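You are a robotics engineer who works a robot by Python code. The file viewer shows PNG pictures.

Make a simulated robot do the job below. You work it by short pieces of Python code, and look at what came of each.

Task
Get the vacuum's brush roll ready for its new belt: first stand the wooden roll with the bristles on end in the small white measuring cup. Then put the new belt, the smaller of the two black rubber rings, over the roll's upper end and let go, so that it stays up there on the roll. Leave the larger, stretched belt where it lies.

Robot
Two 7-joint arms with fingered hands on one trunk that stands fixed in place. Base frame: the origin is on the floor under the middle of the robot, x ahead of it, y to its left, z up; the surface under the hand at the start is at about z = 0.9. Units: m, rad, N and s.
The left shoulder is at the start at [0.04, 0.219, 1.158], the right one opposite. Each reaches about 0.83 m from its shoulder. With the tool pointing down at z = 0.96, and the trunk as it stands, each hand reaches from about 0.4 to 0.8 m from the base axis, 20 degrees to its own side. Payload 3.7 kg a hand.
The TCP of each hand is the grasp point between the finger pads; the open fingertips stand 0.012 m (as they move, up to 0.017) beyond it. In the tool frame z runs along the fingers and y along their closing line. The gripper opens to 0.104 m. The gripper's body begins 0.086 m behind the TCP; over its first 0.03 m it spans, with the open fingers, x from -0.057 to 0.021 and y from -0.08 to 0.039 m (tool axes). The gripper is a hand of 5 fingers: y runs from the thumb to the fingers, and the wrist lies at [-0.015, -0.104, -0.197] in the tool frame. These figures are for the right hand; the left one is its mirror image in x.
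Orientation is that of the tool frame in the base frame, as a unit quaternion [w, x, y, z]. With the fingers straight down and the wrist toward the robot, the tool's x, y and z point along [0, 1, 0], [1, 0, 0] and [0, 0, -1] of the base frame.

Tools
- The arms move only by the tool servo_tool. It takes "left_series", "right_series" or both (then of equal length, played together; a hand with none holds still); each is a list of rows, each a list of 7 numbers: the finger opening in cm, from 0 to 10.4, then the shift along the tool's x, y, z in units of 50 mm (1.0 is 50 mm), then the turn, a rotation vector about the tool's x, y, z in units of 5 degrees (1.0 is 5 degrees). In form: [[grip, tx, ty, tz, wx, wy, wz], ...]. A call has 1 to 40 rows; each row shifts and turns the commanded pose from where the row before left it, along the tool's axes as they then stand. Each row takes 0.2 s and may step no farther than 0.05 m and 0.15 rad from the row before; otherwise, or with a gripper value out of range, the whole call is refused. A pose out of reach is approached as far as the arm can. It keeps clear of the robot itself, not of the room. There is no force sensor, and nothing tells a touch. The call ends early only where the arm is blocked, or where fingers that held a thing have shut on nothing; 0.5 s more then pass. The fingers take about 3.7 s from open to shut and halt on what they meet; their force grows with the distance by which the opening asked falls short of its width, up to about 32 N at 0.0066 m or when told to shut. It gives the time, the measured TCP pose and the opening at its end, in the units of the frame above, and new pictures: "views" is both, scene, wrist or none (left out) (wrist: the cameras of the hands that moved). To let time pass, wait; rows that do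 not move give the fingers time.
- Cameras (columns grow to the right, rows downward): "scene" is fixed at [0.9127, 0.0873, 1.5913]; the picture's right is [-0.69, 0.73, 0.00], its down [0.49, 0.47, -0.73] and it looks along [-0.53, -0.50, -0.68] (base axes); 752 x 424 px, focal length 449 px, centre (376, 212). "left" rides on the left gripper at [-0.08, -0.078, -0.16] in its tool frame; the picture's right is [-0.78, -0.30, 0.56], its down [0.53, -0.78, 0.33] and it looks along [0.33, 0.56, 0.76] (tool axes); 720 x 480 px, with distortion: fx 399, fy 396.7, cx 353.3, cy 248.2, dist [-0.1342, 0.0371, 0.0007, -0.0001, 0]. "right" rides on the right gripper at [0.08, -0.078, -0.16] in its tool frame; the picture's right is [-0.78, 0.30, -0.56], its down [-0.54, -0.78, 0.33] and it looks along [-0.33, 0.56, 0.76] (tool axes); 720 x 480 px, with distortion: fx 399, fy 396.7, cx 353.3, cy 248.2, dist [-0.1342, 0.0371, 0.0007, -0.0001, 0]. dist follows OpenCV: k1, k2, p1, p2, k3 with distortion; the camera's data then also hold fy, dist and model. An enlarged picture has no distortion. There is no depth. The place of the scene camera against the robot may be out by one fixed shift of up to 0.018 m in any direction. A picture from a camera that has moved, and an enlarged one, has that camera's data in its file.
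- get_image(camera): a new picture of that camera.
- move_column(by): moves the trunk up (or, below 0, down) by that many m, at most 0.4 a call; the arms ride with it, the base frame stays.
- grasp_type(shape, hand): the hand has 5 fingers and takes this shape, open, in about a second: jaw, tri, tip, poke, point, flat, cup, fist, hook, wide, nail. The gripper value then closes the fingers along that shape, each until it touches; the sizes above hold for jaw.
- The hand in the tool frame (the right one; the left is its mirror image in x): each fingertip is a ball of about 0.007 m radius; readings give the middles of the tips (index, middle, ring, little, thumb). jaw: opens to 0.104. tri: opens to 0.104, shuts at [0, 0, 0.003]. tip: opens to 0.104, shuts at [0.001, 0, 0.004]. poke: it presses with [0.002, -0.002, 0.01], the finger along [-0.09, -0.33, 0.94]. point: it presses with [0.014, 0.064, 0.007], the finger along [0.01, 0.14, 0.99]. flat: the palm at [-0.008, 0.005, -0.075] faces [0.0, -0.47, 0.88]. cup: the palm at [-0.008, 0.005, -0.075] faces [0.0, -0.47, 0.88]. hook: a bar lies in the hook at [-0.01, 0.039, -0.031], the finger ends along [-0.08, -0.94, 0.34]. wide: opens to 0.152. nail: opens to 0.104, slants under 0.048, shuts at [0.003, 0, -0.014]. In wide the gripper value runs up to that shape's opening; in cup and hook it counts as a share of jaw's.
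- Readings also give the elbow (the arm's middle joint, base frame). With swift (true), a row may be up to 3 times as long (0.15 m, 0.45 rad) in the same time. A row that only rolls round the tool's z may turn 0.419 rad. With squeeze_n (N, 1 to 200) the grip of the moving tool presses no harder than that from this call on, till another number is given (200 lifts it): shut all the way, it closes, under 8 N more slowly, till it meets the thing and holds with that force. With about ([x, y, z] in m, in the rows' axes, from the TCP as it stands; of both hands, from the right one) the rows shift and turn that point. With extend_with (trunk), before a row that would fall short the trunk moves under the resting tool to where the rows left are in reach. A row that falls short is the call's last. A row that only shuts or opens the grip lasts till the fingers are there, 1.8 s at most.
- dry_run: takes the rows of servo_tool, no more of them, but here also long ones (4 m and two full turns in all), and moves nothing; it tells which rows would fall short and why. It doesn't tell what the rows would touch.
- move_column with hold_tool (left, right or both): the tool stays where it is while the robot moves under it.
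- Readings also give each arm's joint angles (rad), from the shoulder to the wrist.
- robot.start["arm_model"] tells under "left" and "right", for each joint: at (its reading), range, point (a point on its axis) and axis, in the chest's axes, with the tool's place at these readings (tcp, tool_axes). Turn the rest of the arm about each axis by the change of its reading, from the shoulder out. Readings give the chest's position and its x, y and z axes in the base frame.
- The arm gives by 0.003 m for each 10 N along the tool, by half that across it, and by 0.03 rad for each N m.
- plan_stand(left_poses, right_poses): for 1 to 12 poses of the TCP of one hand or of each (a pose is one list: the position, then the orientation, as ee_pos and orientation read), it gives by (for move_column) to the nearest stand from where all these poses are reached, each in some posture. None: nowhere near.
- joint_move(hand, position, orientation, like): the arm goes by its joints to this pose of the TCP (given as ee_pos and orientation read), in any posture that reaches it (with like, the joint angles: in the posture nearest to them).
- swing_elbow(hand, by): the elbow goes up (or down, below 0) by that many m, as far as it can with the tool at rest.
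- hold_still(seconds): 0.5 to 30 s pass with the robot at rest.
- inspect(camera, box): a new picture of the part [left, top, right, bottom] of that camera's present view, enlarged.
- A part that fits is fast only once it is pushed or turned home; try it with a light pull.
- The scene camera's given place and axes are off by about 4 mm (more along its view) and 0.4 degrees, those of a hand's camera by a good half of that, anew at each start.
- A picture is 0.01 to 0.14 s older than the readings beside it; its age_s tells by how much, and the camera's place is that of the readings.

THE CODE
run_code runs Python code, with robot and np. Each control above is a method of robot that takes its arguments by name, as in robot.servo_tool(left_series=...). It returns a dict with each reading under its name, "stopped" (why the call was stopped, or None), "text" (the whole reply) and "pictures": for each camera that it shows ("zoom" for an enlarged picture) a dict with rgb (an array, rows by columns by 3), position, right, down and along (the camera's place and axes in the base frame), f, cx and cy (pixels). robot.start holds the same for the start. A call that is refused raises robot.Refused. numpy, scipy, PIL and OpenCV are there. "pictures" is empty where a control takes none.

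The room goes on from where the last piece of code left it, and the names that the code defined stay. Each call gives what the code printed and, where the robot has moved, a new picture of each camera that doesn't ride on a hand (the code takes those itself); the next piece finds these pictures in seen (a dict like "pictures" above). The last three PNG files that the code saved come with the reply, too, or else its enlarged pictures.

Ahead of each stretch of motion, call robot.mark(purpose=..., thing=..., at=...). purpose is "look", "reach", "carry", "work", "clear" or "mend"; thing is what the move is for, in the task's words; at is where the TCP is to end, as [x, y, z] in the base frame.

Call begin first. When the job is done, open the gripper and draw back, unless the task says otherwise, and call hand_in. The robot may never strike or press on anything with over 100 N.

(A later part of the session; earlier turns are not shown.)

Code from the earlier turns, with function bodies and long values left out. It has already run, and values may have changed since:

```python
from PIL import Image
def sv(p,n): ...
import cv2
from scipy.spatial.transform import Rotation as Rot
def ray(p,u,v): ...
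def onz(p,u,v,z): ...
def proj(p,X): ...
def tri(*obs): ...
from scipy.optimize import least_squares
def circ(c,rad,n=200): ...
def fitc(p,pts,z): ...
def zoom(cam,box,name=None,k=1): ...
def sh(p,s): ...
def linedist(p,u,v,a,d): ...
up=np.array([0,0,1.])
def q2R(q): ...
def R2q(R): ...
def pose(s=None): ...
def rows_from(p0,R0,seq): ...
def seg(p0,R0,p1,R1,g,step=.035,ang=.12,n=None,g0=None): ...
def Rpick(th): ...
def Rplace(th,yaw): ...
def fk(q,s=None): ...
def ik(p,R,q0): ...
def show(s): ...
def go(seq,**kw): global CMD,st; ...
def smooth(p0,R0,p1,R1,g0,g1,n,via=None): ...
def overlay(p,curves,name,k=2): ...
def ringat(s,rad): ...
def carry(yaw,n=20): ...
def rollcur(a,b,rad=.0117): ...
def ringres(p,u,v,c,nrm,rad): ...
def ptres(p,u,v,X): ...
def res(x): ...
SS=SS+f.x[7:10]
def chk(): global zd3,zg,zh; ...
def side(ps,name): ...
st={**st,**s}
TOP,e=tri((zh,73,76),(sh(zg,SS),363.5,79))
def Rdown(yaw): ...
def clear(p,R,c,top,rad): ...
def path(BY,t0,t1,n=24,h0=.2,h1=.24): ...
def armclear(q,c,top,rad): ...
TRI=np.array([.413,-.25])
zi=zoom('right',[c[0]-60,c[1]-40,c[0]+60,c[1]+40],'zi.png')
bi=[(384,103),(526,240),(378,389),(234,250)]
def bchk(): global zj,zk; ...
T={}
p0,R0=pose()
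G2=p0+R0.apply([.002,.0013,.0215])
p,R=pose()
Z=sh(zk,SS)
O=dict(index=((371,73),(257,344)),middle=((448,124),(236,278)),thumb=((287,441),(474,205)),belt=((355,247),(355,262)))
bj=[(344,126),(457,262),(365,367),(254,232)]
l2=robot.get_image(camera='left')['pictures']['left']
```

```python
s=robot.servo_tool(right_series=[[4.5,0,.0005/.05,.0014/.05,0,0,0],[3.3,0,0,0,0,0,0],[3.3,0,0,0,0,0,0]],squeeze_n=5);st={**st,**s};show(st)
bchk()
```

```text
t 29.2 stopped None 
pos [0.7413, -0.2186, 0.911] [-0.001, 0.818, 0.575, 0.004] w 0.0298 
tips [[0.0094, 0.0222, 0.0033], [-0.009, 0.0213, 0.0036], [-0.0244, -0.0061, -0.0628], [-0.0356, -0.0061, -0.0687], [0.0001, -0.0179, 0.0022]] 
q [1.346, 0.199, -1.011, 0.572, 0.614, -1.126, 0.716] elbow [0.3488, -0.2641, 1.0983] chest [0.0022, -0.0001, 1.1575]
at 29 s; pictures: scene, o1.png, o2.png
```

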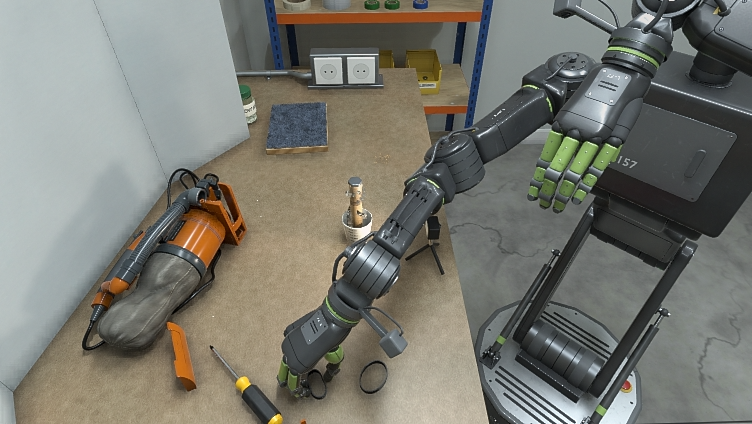

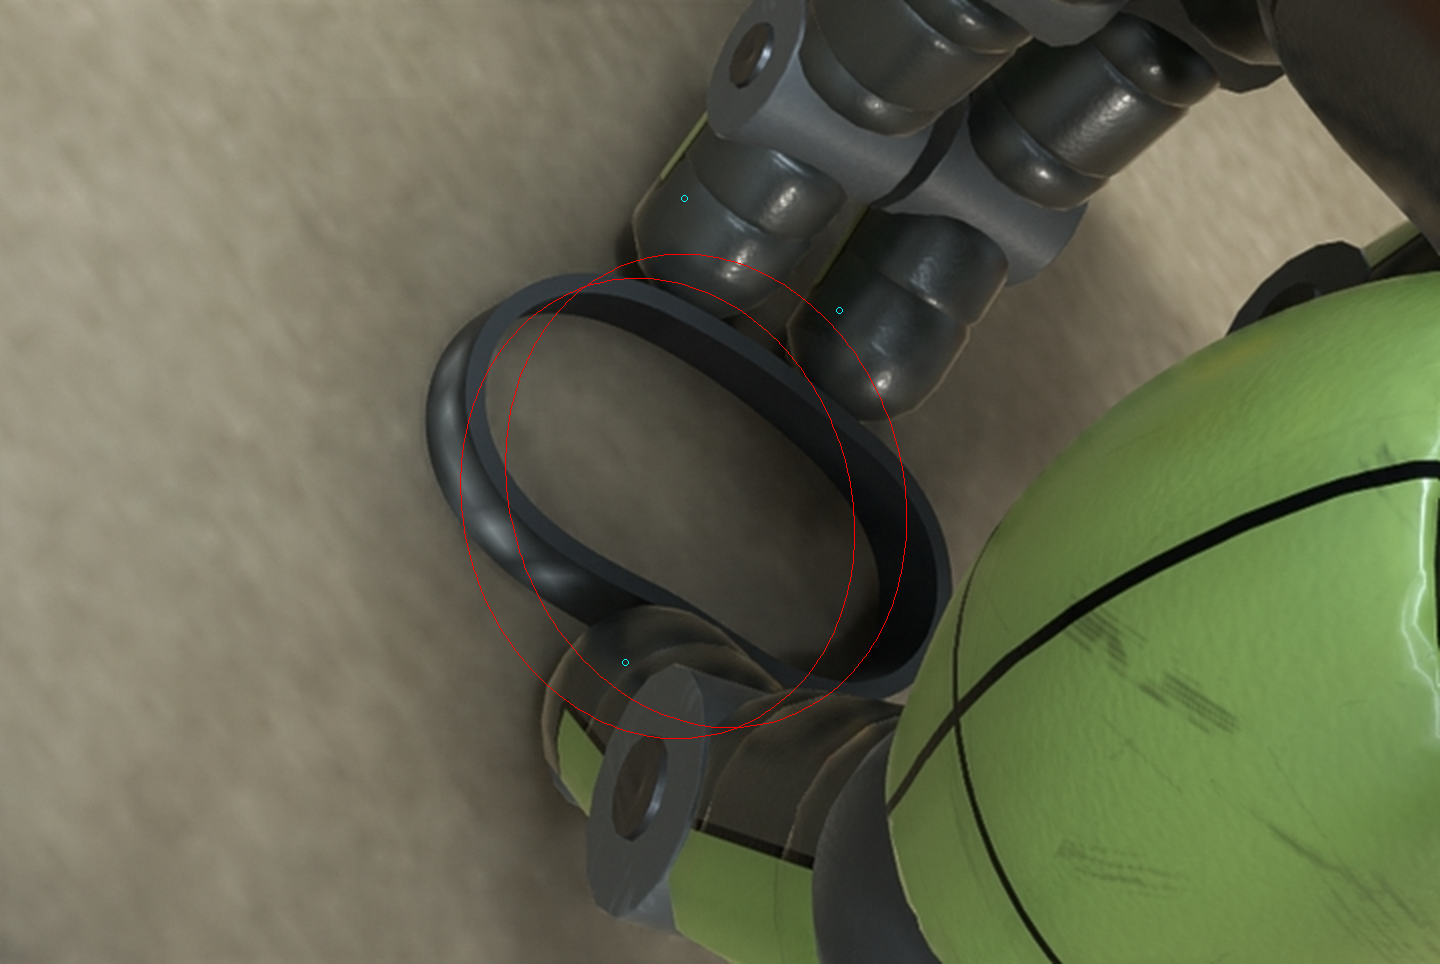

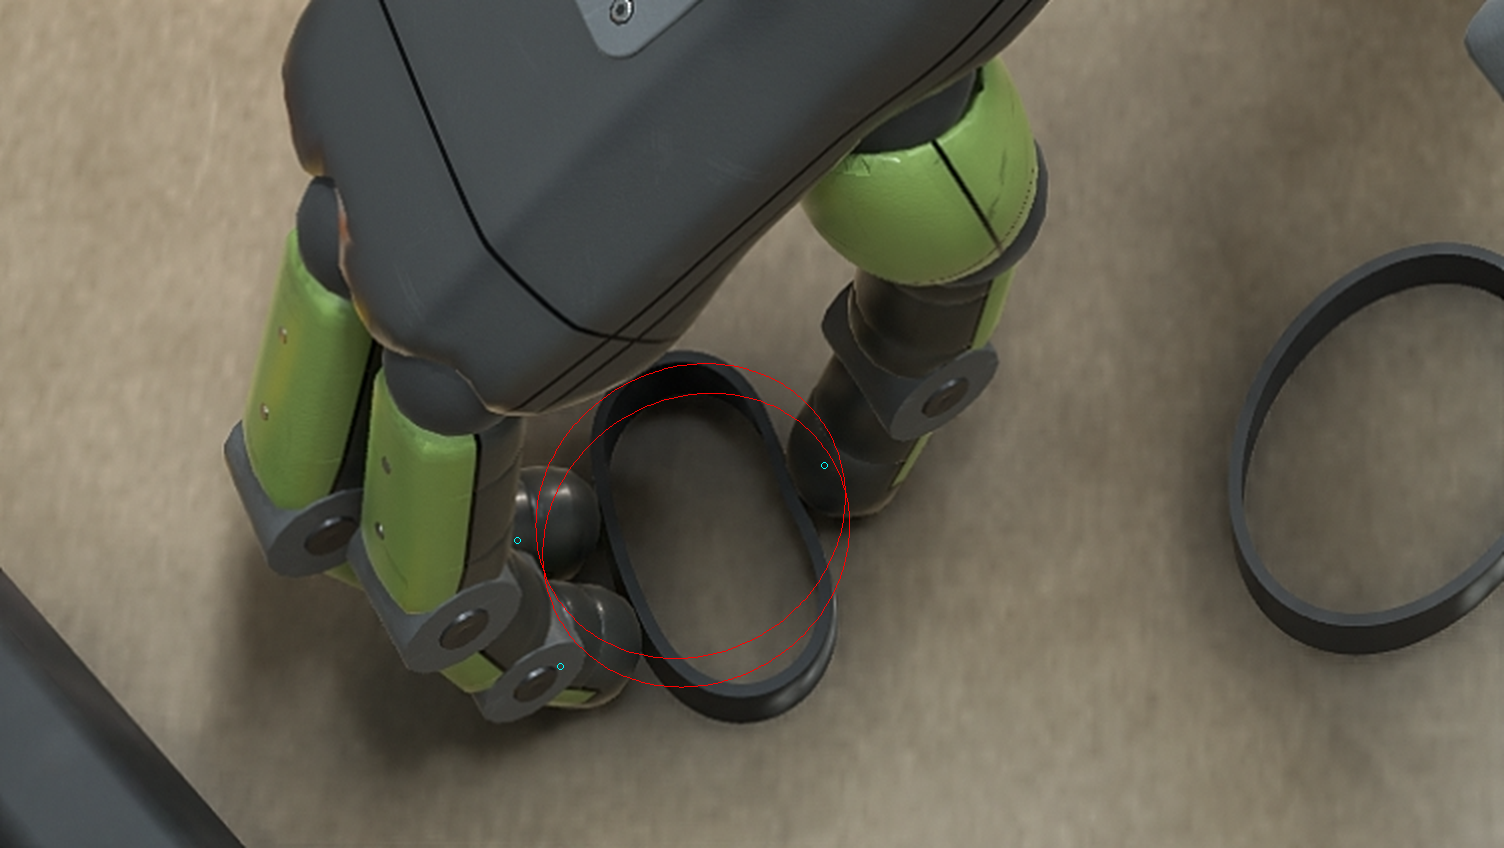

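```python
s=robot.servo_tool(right_series=[[3.8,0,0,0,0,0,0]]);st={**st,**s};show(st)
bchk()
```

```text
t 30.6 stopped None 
pos [0.741, -0.2183, 0.9114] [-0.002, 0.818, 0.575, 0.003] w 0.0412 
tips [[0.0074, 0.0269, 0.0037], [-0.0091, 0.0273, 0.0041], [-0.025, -0.0064, -0.0552], [-0.0361, -0.0083, -0.0616], [0.0, -0.0281, 0.0024]] 
q [1.347, 0.197, -1.011, 0.569, 0.616, -1.129, 0.712] elbow [0.3481, -0.2626, 1.0987] chest [0.0023, -0.0001, 1.1575]
at 31 s; pictures: scene, o1.png, o2.png
```

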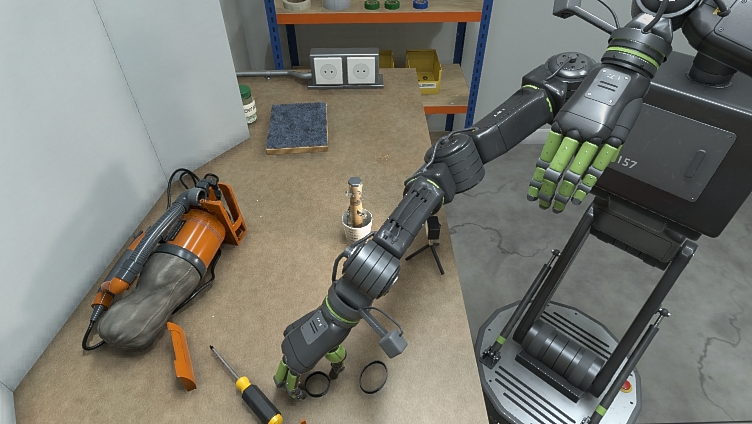

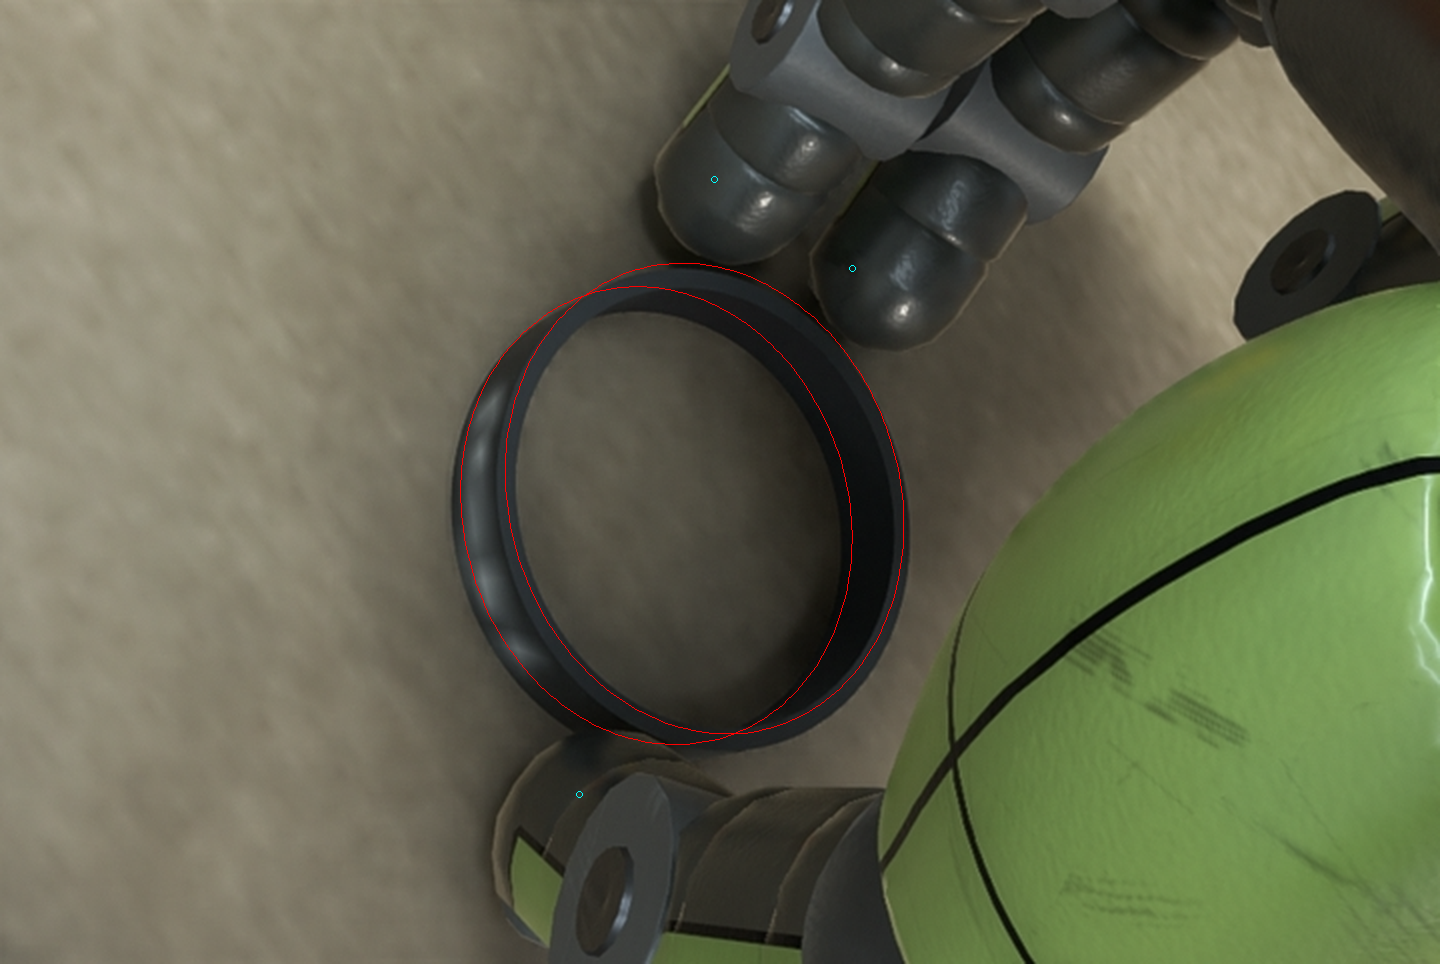

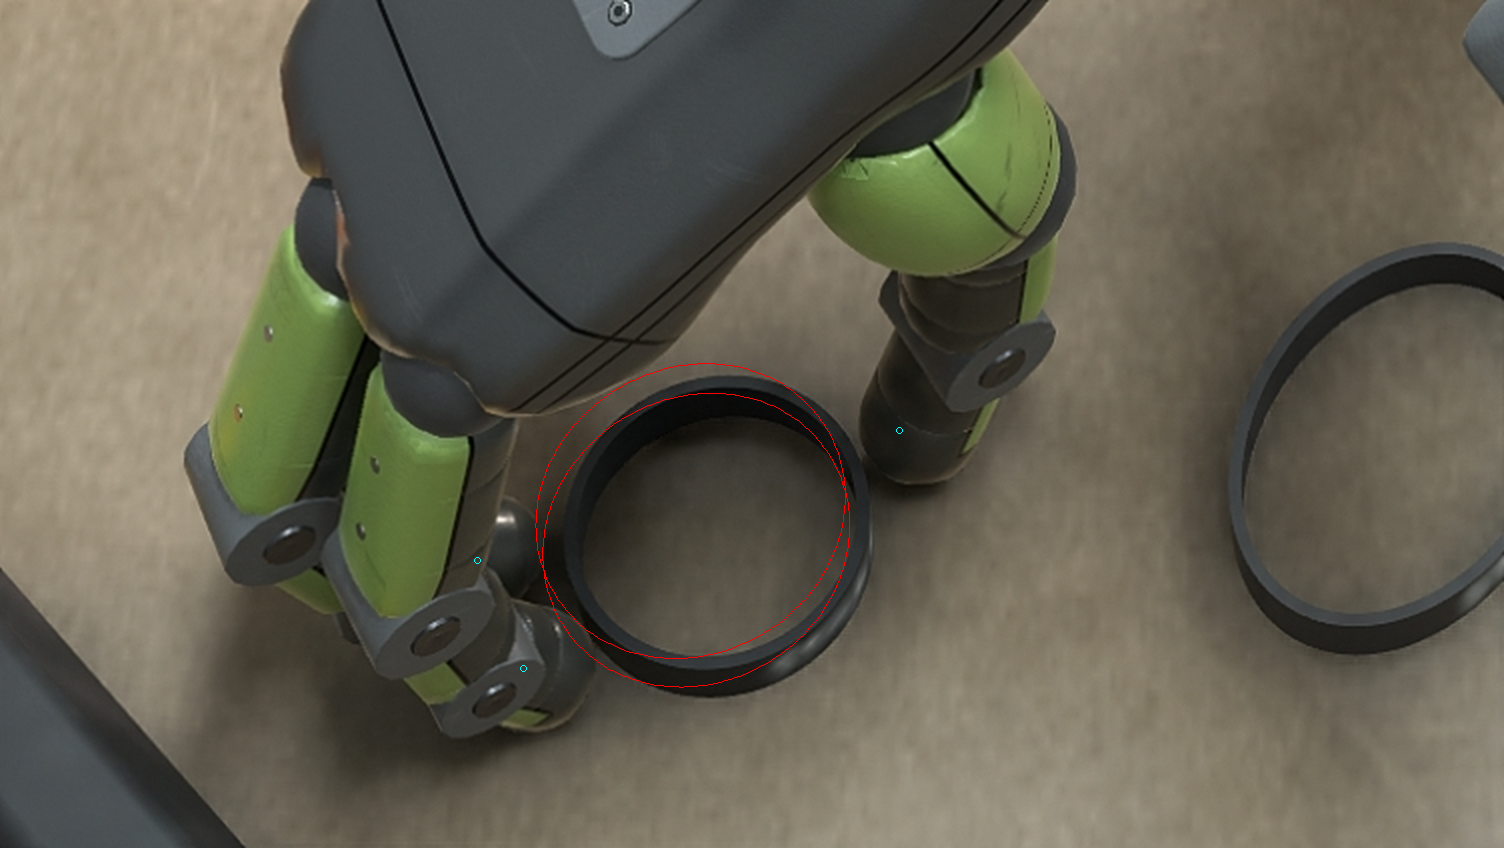

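```python
s=robot.servo_tool(right_series=[[3.5,0,0,0,0,0,0]],squeeze_n=1);st={**st,**s};show(st)
bchk()
```

```text
t 31.3 stopped None 
pos [0.7417, -0.2185, 0.9112] [0.001, 0.818, 0.575, 0.003] w 0.0349 
tips [[0.0097, 0.0239, 0.004], [-0.009, 0.0242, 0.0032], [-0.0254, -0.0071, -0.0594], [-0.0362, -0.0075, -0.0648], [-0.0004, -0.023, 0.0021]] 
q [1.346, 0.199, -1.012, 0.572, 0.613, -1.127, 0.716] elbow [0.3481, -0.2626, 1.0987] chest [0.0026, -0.0001, 1.1575]
at 31 s; pictures: scene, o1.png, o2.png
```

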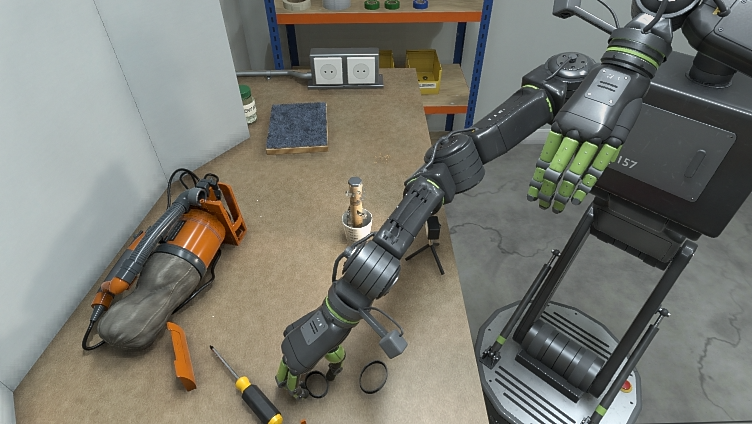

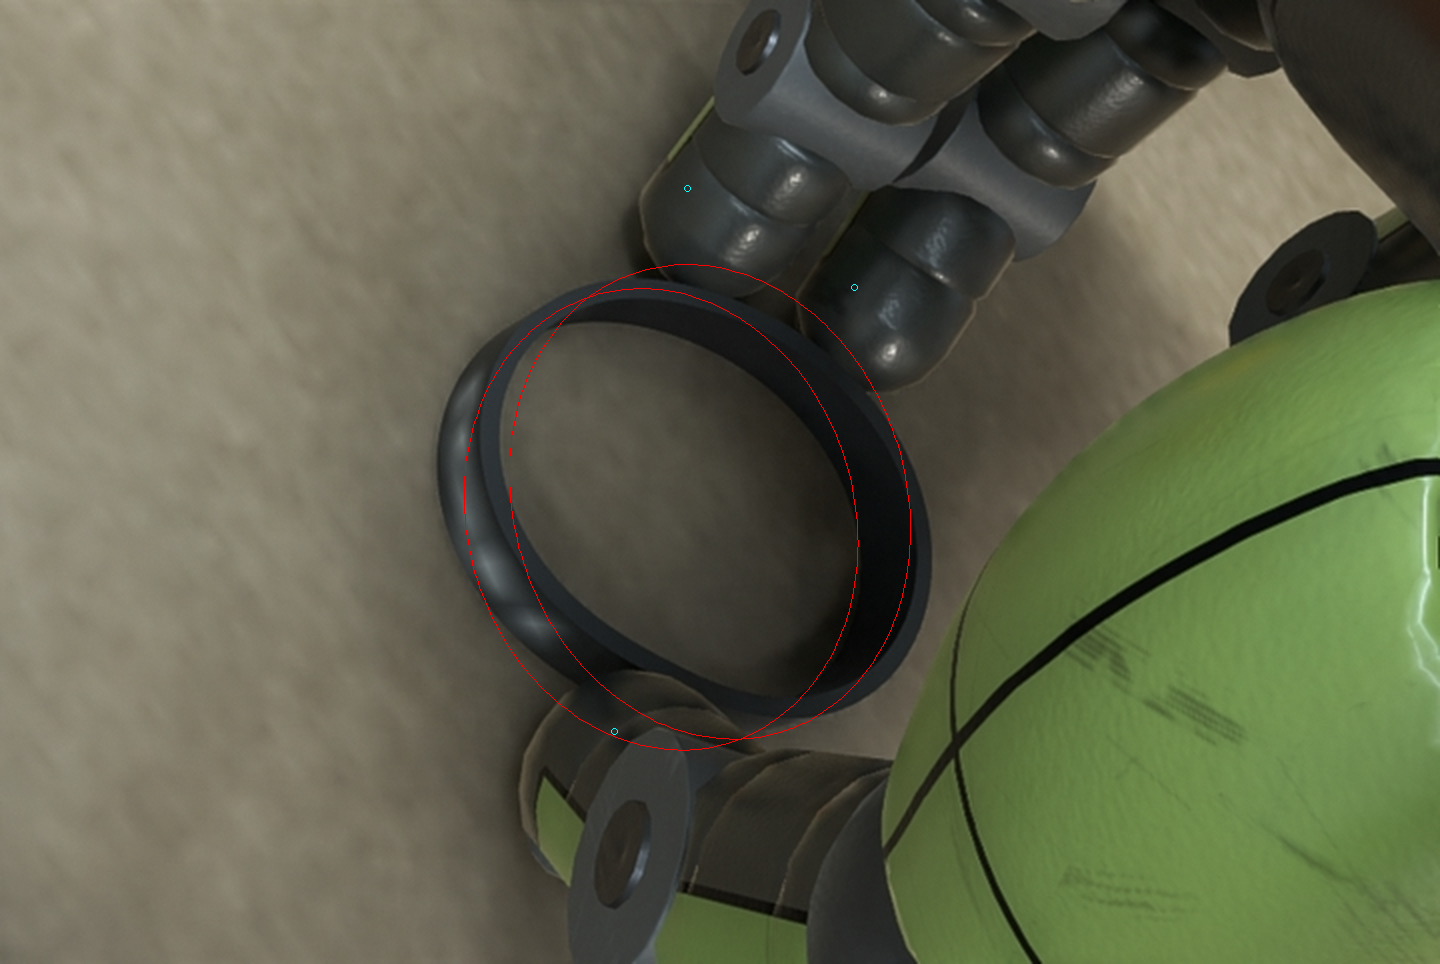

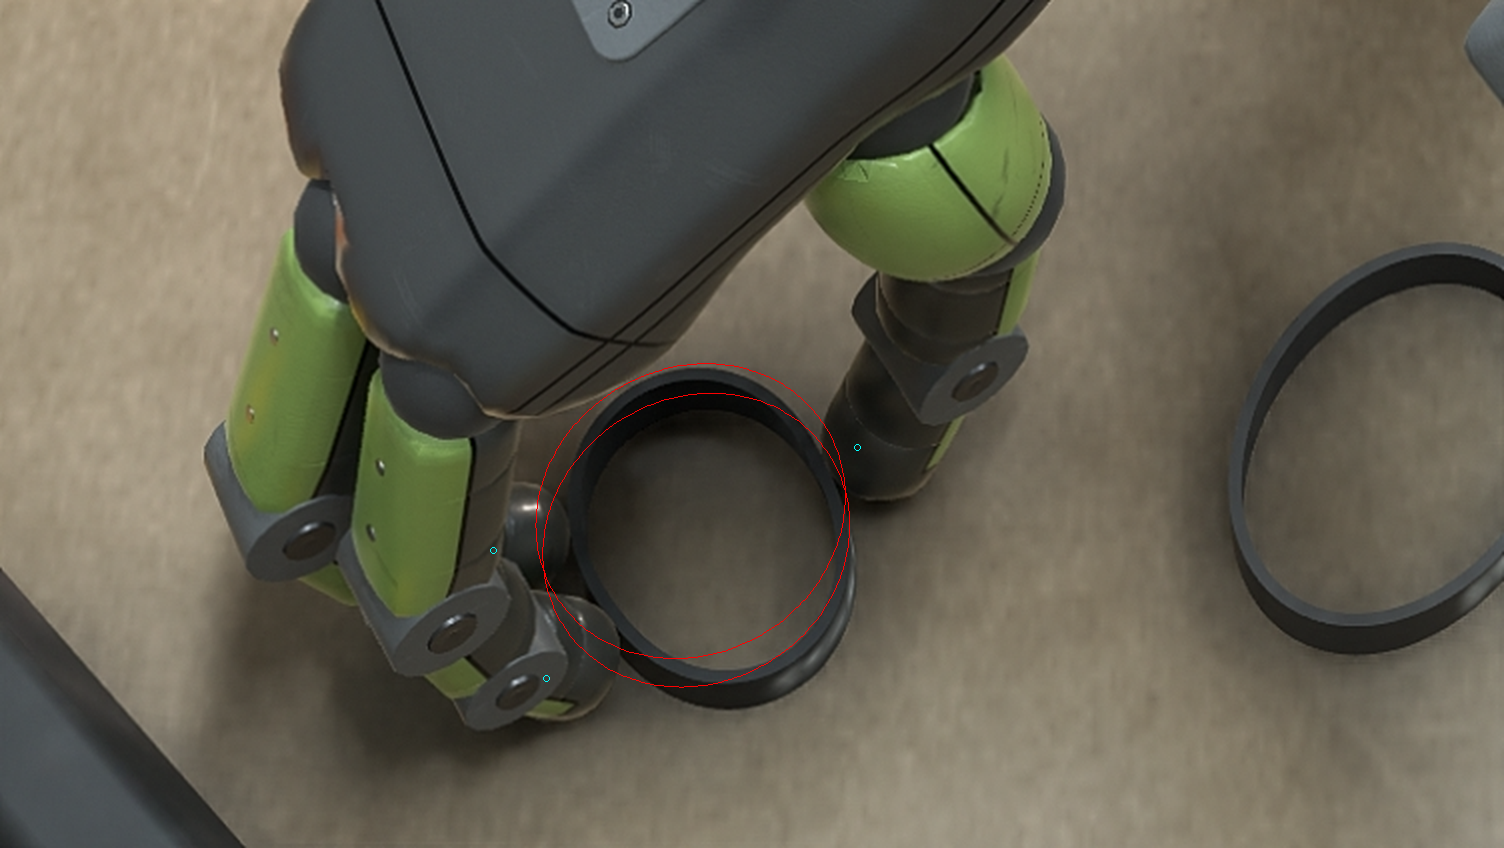

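```python
zj0=zj;pb0,Rb0=pose()
robot.mark(purpose='carry',thing='new belt (smaller black ring)',at=(TOP-.005*up).tolist())
p0,R0=pose()
s=go([(3.5,p0+h*up,R0) for h in (.004,.01,.018,.028,.04)])
zj=zoom('right',[225,240,465,400]);side([zj0,zj],'w.png');zk=zoom('scene',[255,325,375,410],'zk.png')
```

```text
t 33.3 stopped None 
pos [0.7417, -0.2204, 0.9484] [-0.001, 0.819, 0.574, 0.001] w 0.036 
tips [[0.0089, 0.0227, 0.0036], [-0.0096, 0.0251, 0.0021], [-0.0247, -0.0075, -0.0582], [-0.0372, -0.0081, -0.0635], [0.0002, -0.0238, 0.0025]] 
q [1.396, 0.208, -0.99, 0.6, 0.623, -1.201, 0.695] elbow [0.3523, -0.2673, 1.1136] chest [0.0022, -0.0003, 1.1575]
err mm [ 0.  -1.9 -2.8] deg [ 0.0562  0.3195 -0.1592]
at 33 s; pictures: scene, w.png, zk.png
```

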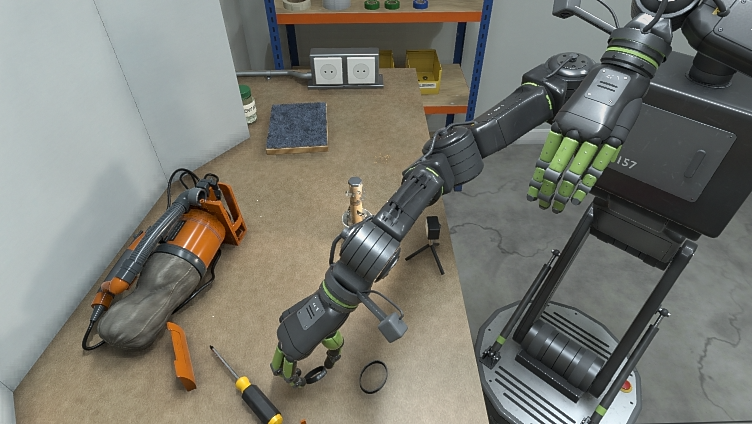

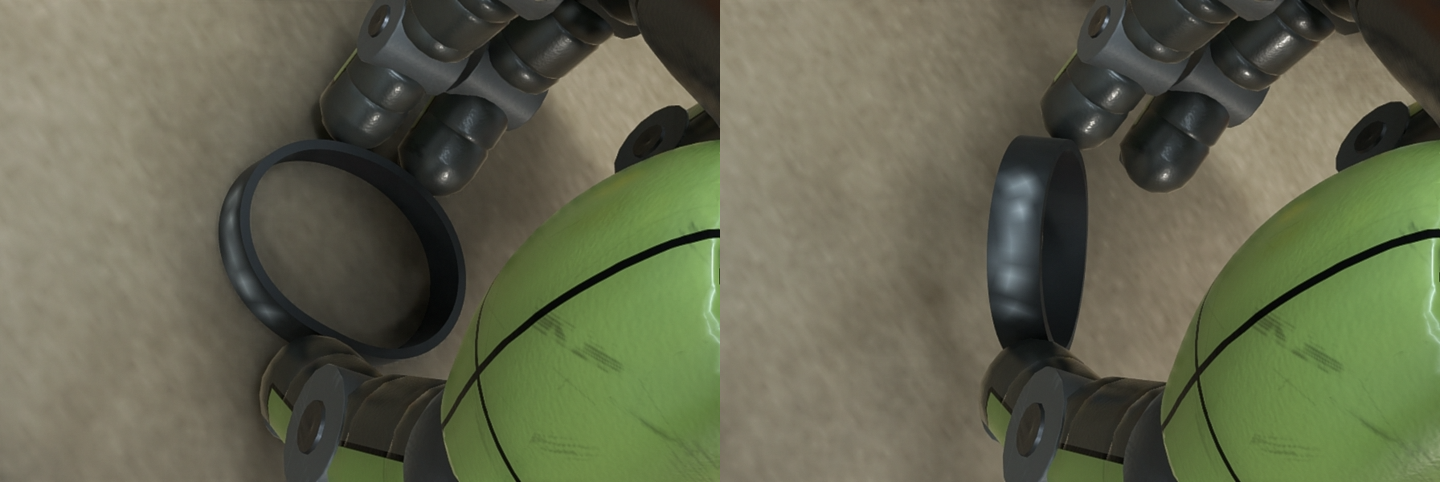

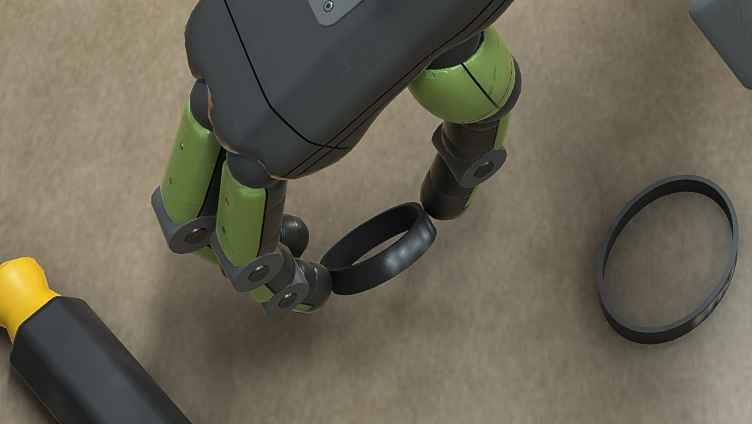

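```python
zm=zoom('right',[255,262,435,382],'zm.png',2);zn=zoom('scene',[280,350,350,396],'zn.png',2)
zl=zoom('left',[445,90,535,150],'zl.png')
```

```text
at 33 s; pictures: zm.png, zn.png, zl.png
```

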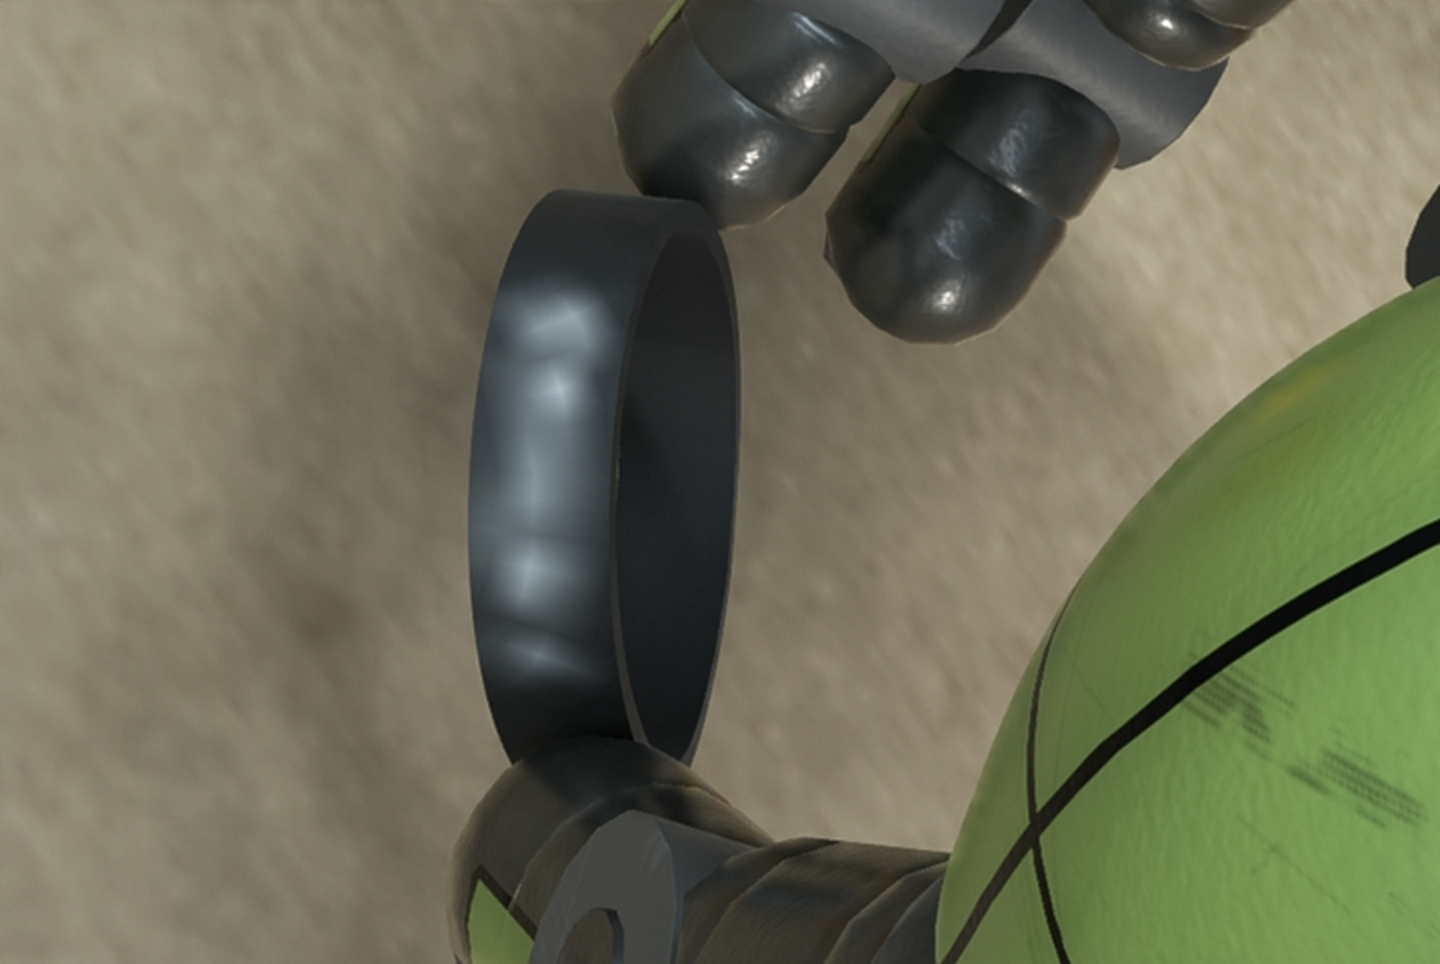

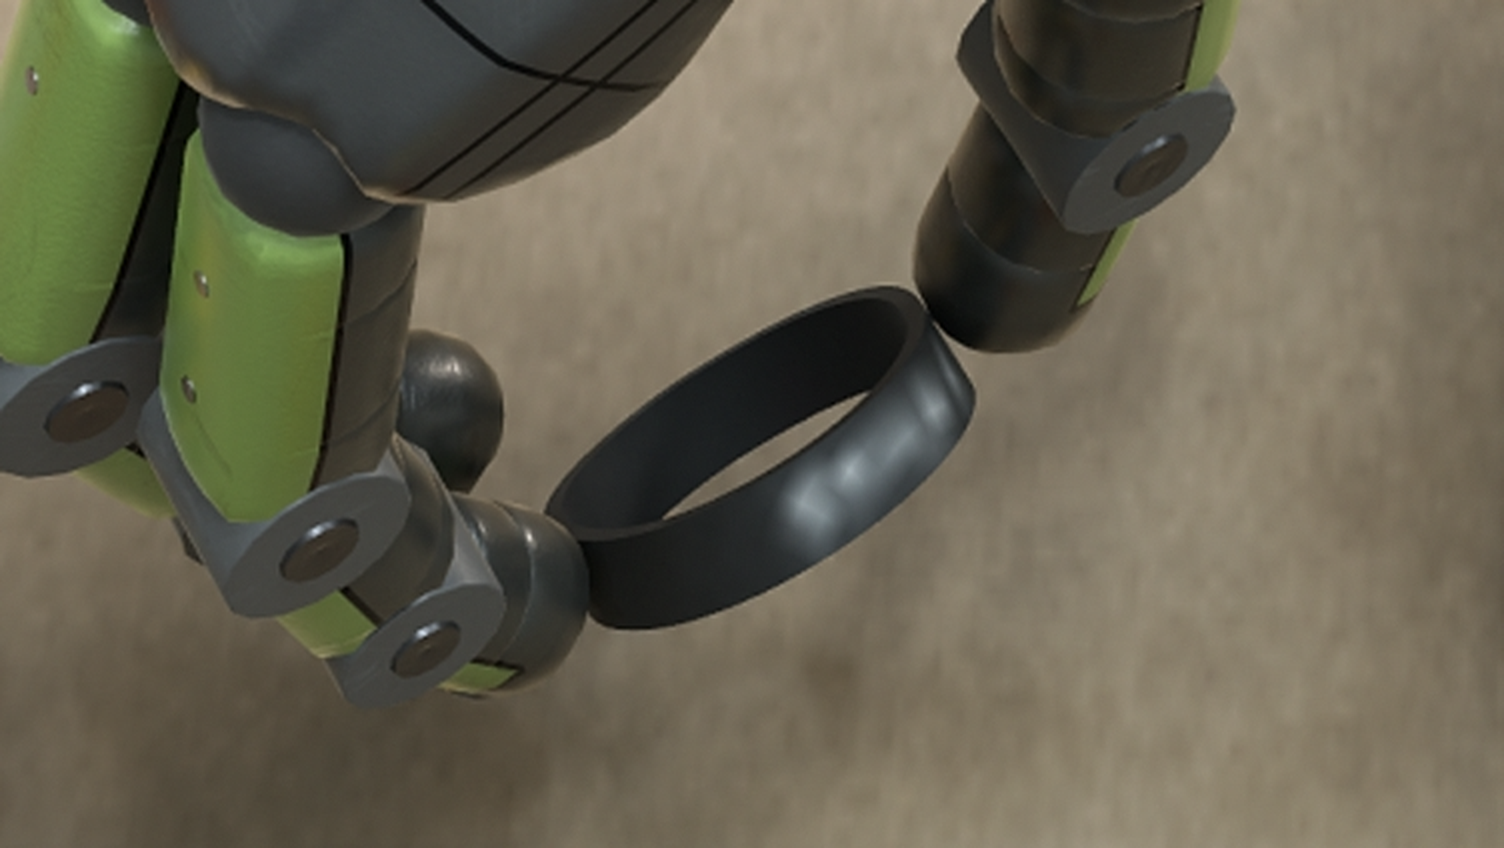

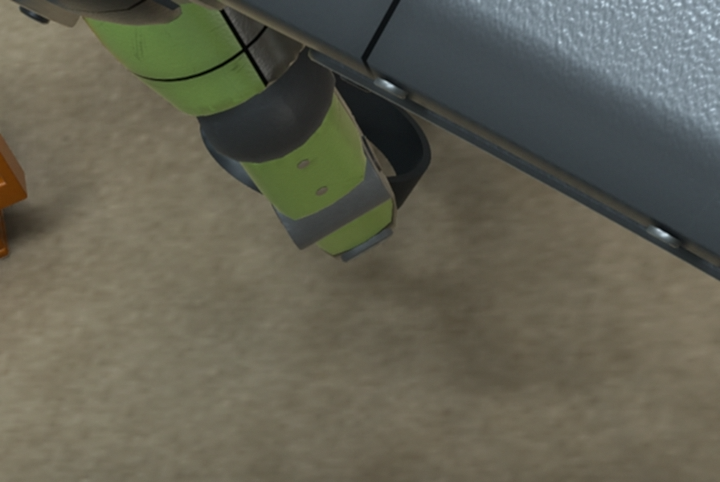

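```python
s=robot.hold_still(seconds=2);st={**st,**s};show(st)
zm2=zoom('right',[255,262,435,382]);zn2=zoom('scene',[280,350,350,396])
side([zm,zm2],'w.png');side([zn,zn2],'w2.png')
p,R=pose()
def beltpts(x,dr,dz,n=721):
    t=np.linspace(0,2*np.pi,n);P=np.stack([(x[6]+dr)*np.cos(t),(x[7]+dr)*np.sin(t),0*t+dz],1)
    return x[:3]+Rot.from_rotvec(x[3:6]).apply(P)
def curveres(P,u,v,X):
    uv=proj(P,X).astype(np.float32);return cv2.pointPolygonTest(uv.reshape(-1,1,2),(float(u),float(v)),True)/P['f']*np.linalg.norm(X[0]-P['position'])
topm=[(345,100),(370,200),(362,305),(306,260),(315,155),(316,365)];botm=[(235,250),(245,150),(278,95),(245,345)]
topn=[(273,255),(445,143),(360,176),(300,270),(390,236),(463,160)];botn=[(320,315),(400,287),(487,197),(455,245)]
def res(x):
    o=[];Z=sh(zn,SS+x[8:11])
    for P,pts_,dz in ((zm,topm,-.004),(zm,botm,.004),(Z,topn,-.004),(Z,botn,.004)):
        X=p+R.apply(beltpts(x,0,dz));o+=[curveres(P,u,v,X) for u,v in pts_]
    return np.r_[o,x[8:11]*.1,(x[6]+x[7]-.04)*.5]*1000
f=least_squares(res,[.004,0,.008,0,.8,-.15,.022,.017,0,0,0],x_scale=[.001]*3+[.05]*3+[.001]*5,diff_step=None,jac=lambda x:np.stack([(res(x+e)-res(x-e))/2/e.sum() for e in np.diag([1e-4]*3+[5e-3]*3+[1e-4]*5)],1))
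print(f.x,f.fun.round(2));nb=Rot.from_rotvec(f.x[3:6]).apply([0,0,1]);print(nb,np.degrees(np.arccos(nb[2])))
Z=sh(zn,SS+f.x[8:11])
for k,(a_,b_) in dict(index=((358,62),(243,297)),middle=((468,117),(202,212)),thumb=((292,436),(503,130))).items():
    X,e=tri((zm,*a_),(Z,*b_));X=R.inv().apply(X-p);print(k,X,Rot.from_rotvec(f.x[3:6]).inv().apply(X-f.x[:3]),e)
```

```text
t 35.4 stopped None 
pos [0.7417, -0.2203, 0.9483] [-0.002, 0.819, 0.574, 0.002] w 0.036 
tips [[0.0089, 0.0227, 0.0036], [-0.0096, 0.0251, 0.0021], [-0.0247, -0.0075, -0.0582], [-0.0372, -0.0081, -0.0635], [0.0002, -0.0238, 0.0025]] 
q [1.396, 0.208, -0.99, 0.6, 0.623, -1.201, 0.695] elbow [0.3514, -0.2676, 1.1128] chest [0.0023, -0.0003, 1.1575]
[ 0.0031 -0.0032  0.0063  0.0966  0.8587 -0.232   0.0229  0.017  -0.001
 -0.0018  0.0013] [ 0.08 -0.23  0.07  0.07 -0.02 -0.02 -0.01 -0.14  0.01  0.05 -0.07 -0.2
  0.31  0.23 -0.29  0.03 -0.06 -0.11  0.04  0.29 -0.1  -0.18  0.13 -0.05]
[ 0.7382 -0.1773  0.6509] 49.392247181979876
index [0.0061 0.0212 0.0036] [-0.      0.0244 -0.0038] [0.00042223996222266356, 0.0004222399622226528]
middle [-0.0107  0.0224  0.0023] [-0.0099  0.0215 -0.0173] [0.00016875060723528236, 0.00016875060723537424]
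thumb [-0.0014 -0.0272  0.0018] [ 0.0045 -0.0244 -0.002 ] [6.170427103076964e-05, 6.170427103088237e-05]
at 36 s; pictures: scene, w.png, w2.png
```

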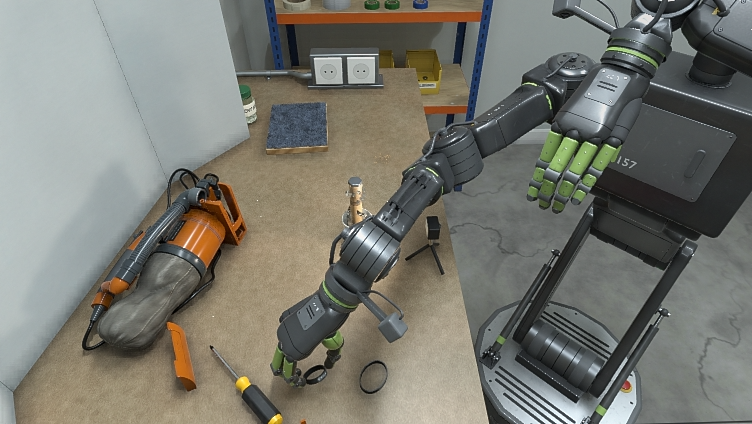

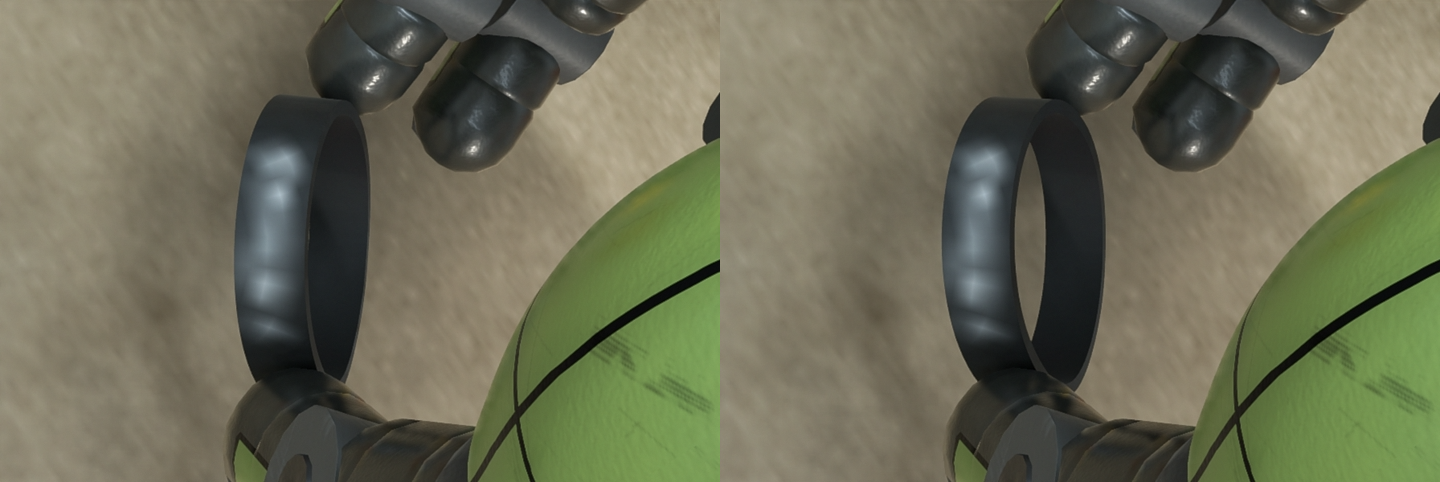

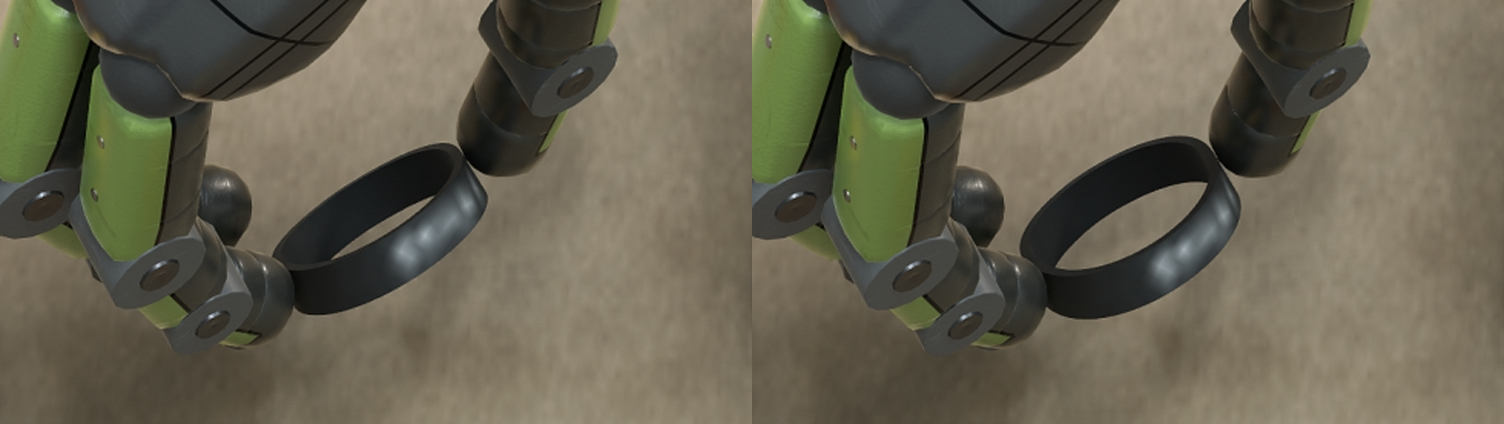

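```python
ims=[]
for i in range(6):
    ims.append(zoom('right',[255,262,435,382]))
s=robot.hold_still(seconds=.5);st={**st,**s};print(st['t'])
Image.fromarray(np.concatenate([np.asarray(q['rgb'])[:,190:430] for q in ims],1).astype('uint8')).save('w.png')
```

```text
36.1
at 36 s; pictures: scene, w.png
```

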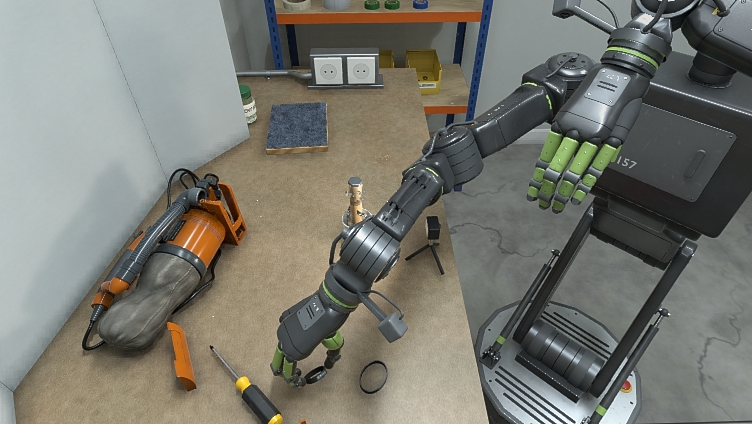

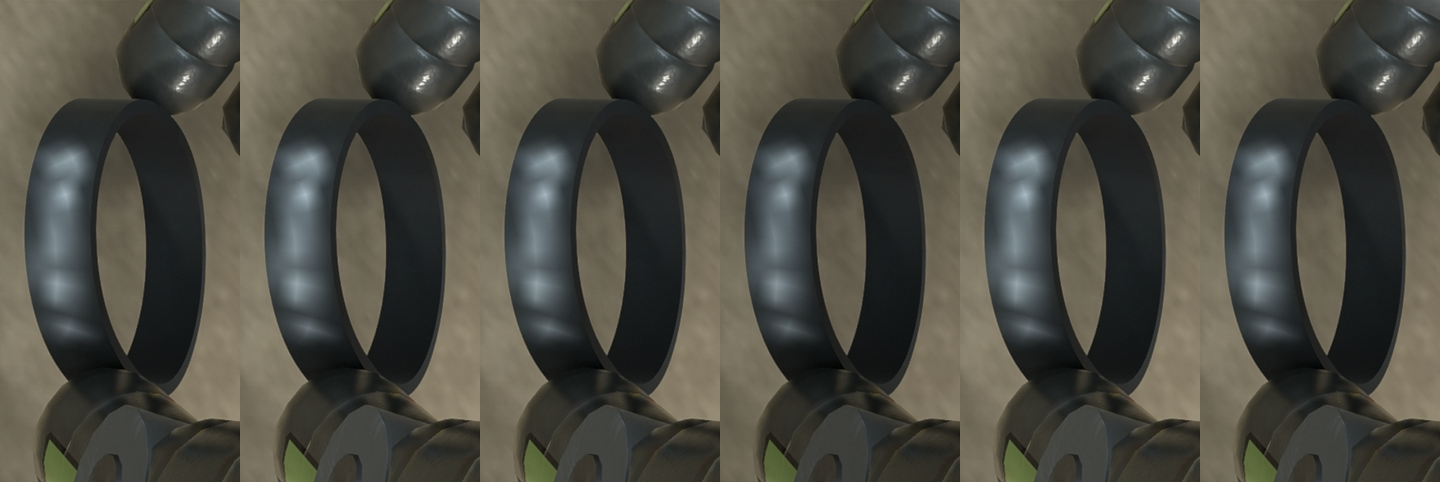

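```python
p0,R0=pose();e=np.array([.97,-.23,0])
robot.mark(purpose='mend',thing='new belt (smaller black ring)',at=(p0+R0.apply(.004*e+[0,0,.038])).tolist())
W=[(-.004,.008),(-.008,.016),(-.008,.022),(-.005,.027),(-.0015,.031),(.0015,.035),(.0035,.0385),(.004,.041)]
s=go([(3.5,p0+R0.apply(a_*e+[0,0,h]),R0) for a_,h in W])
def bpic():
    global zm,zn
    zm=zoom('right',[260,250,455,380],'zm.png',2);zn=zoom('scene',[280,360,360,410],'zn.png',2)
bpic()
```

```text
t 38.0 stopped None 
pos [0.7407, -0.2176, 0.9113] [0.001, 0.819, 0.574, 0.003] w 0.0361 
tips [[0.0075, 0.0236, 0.0034], [-0.0096, 0.0251, 0.0021], [-0.0247, -0.0075, -0.0582], [-0.0372, -0.0081, -0.0635], [0.0002, -0.0238, 0.0025]] 
q [1.34, 0.194, -0.993, 0.576, 0.593, -1.134, 0.716] elbow [0.3479, -0.2634, 1.097] chest [0.0026, -0.0008, 1.1578]
err mm [-1.4992 -1.4894  3.9768] deg [-0.2157 -0.2911 -0.0009]
at 38 s; pictures: scene, zm.png, zn.png
```

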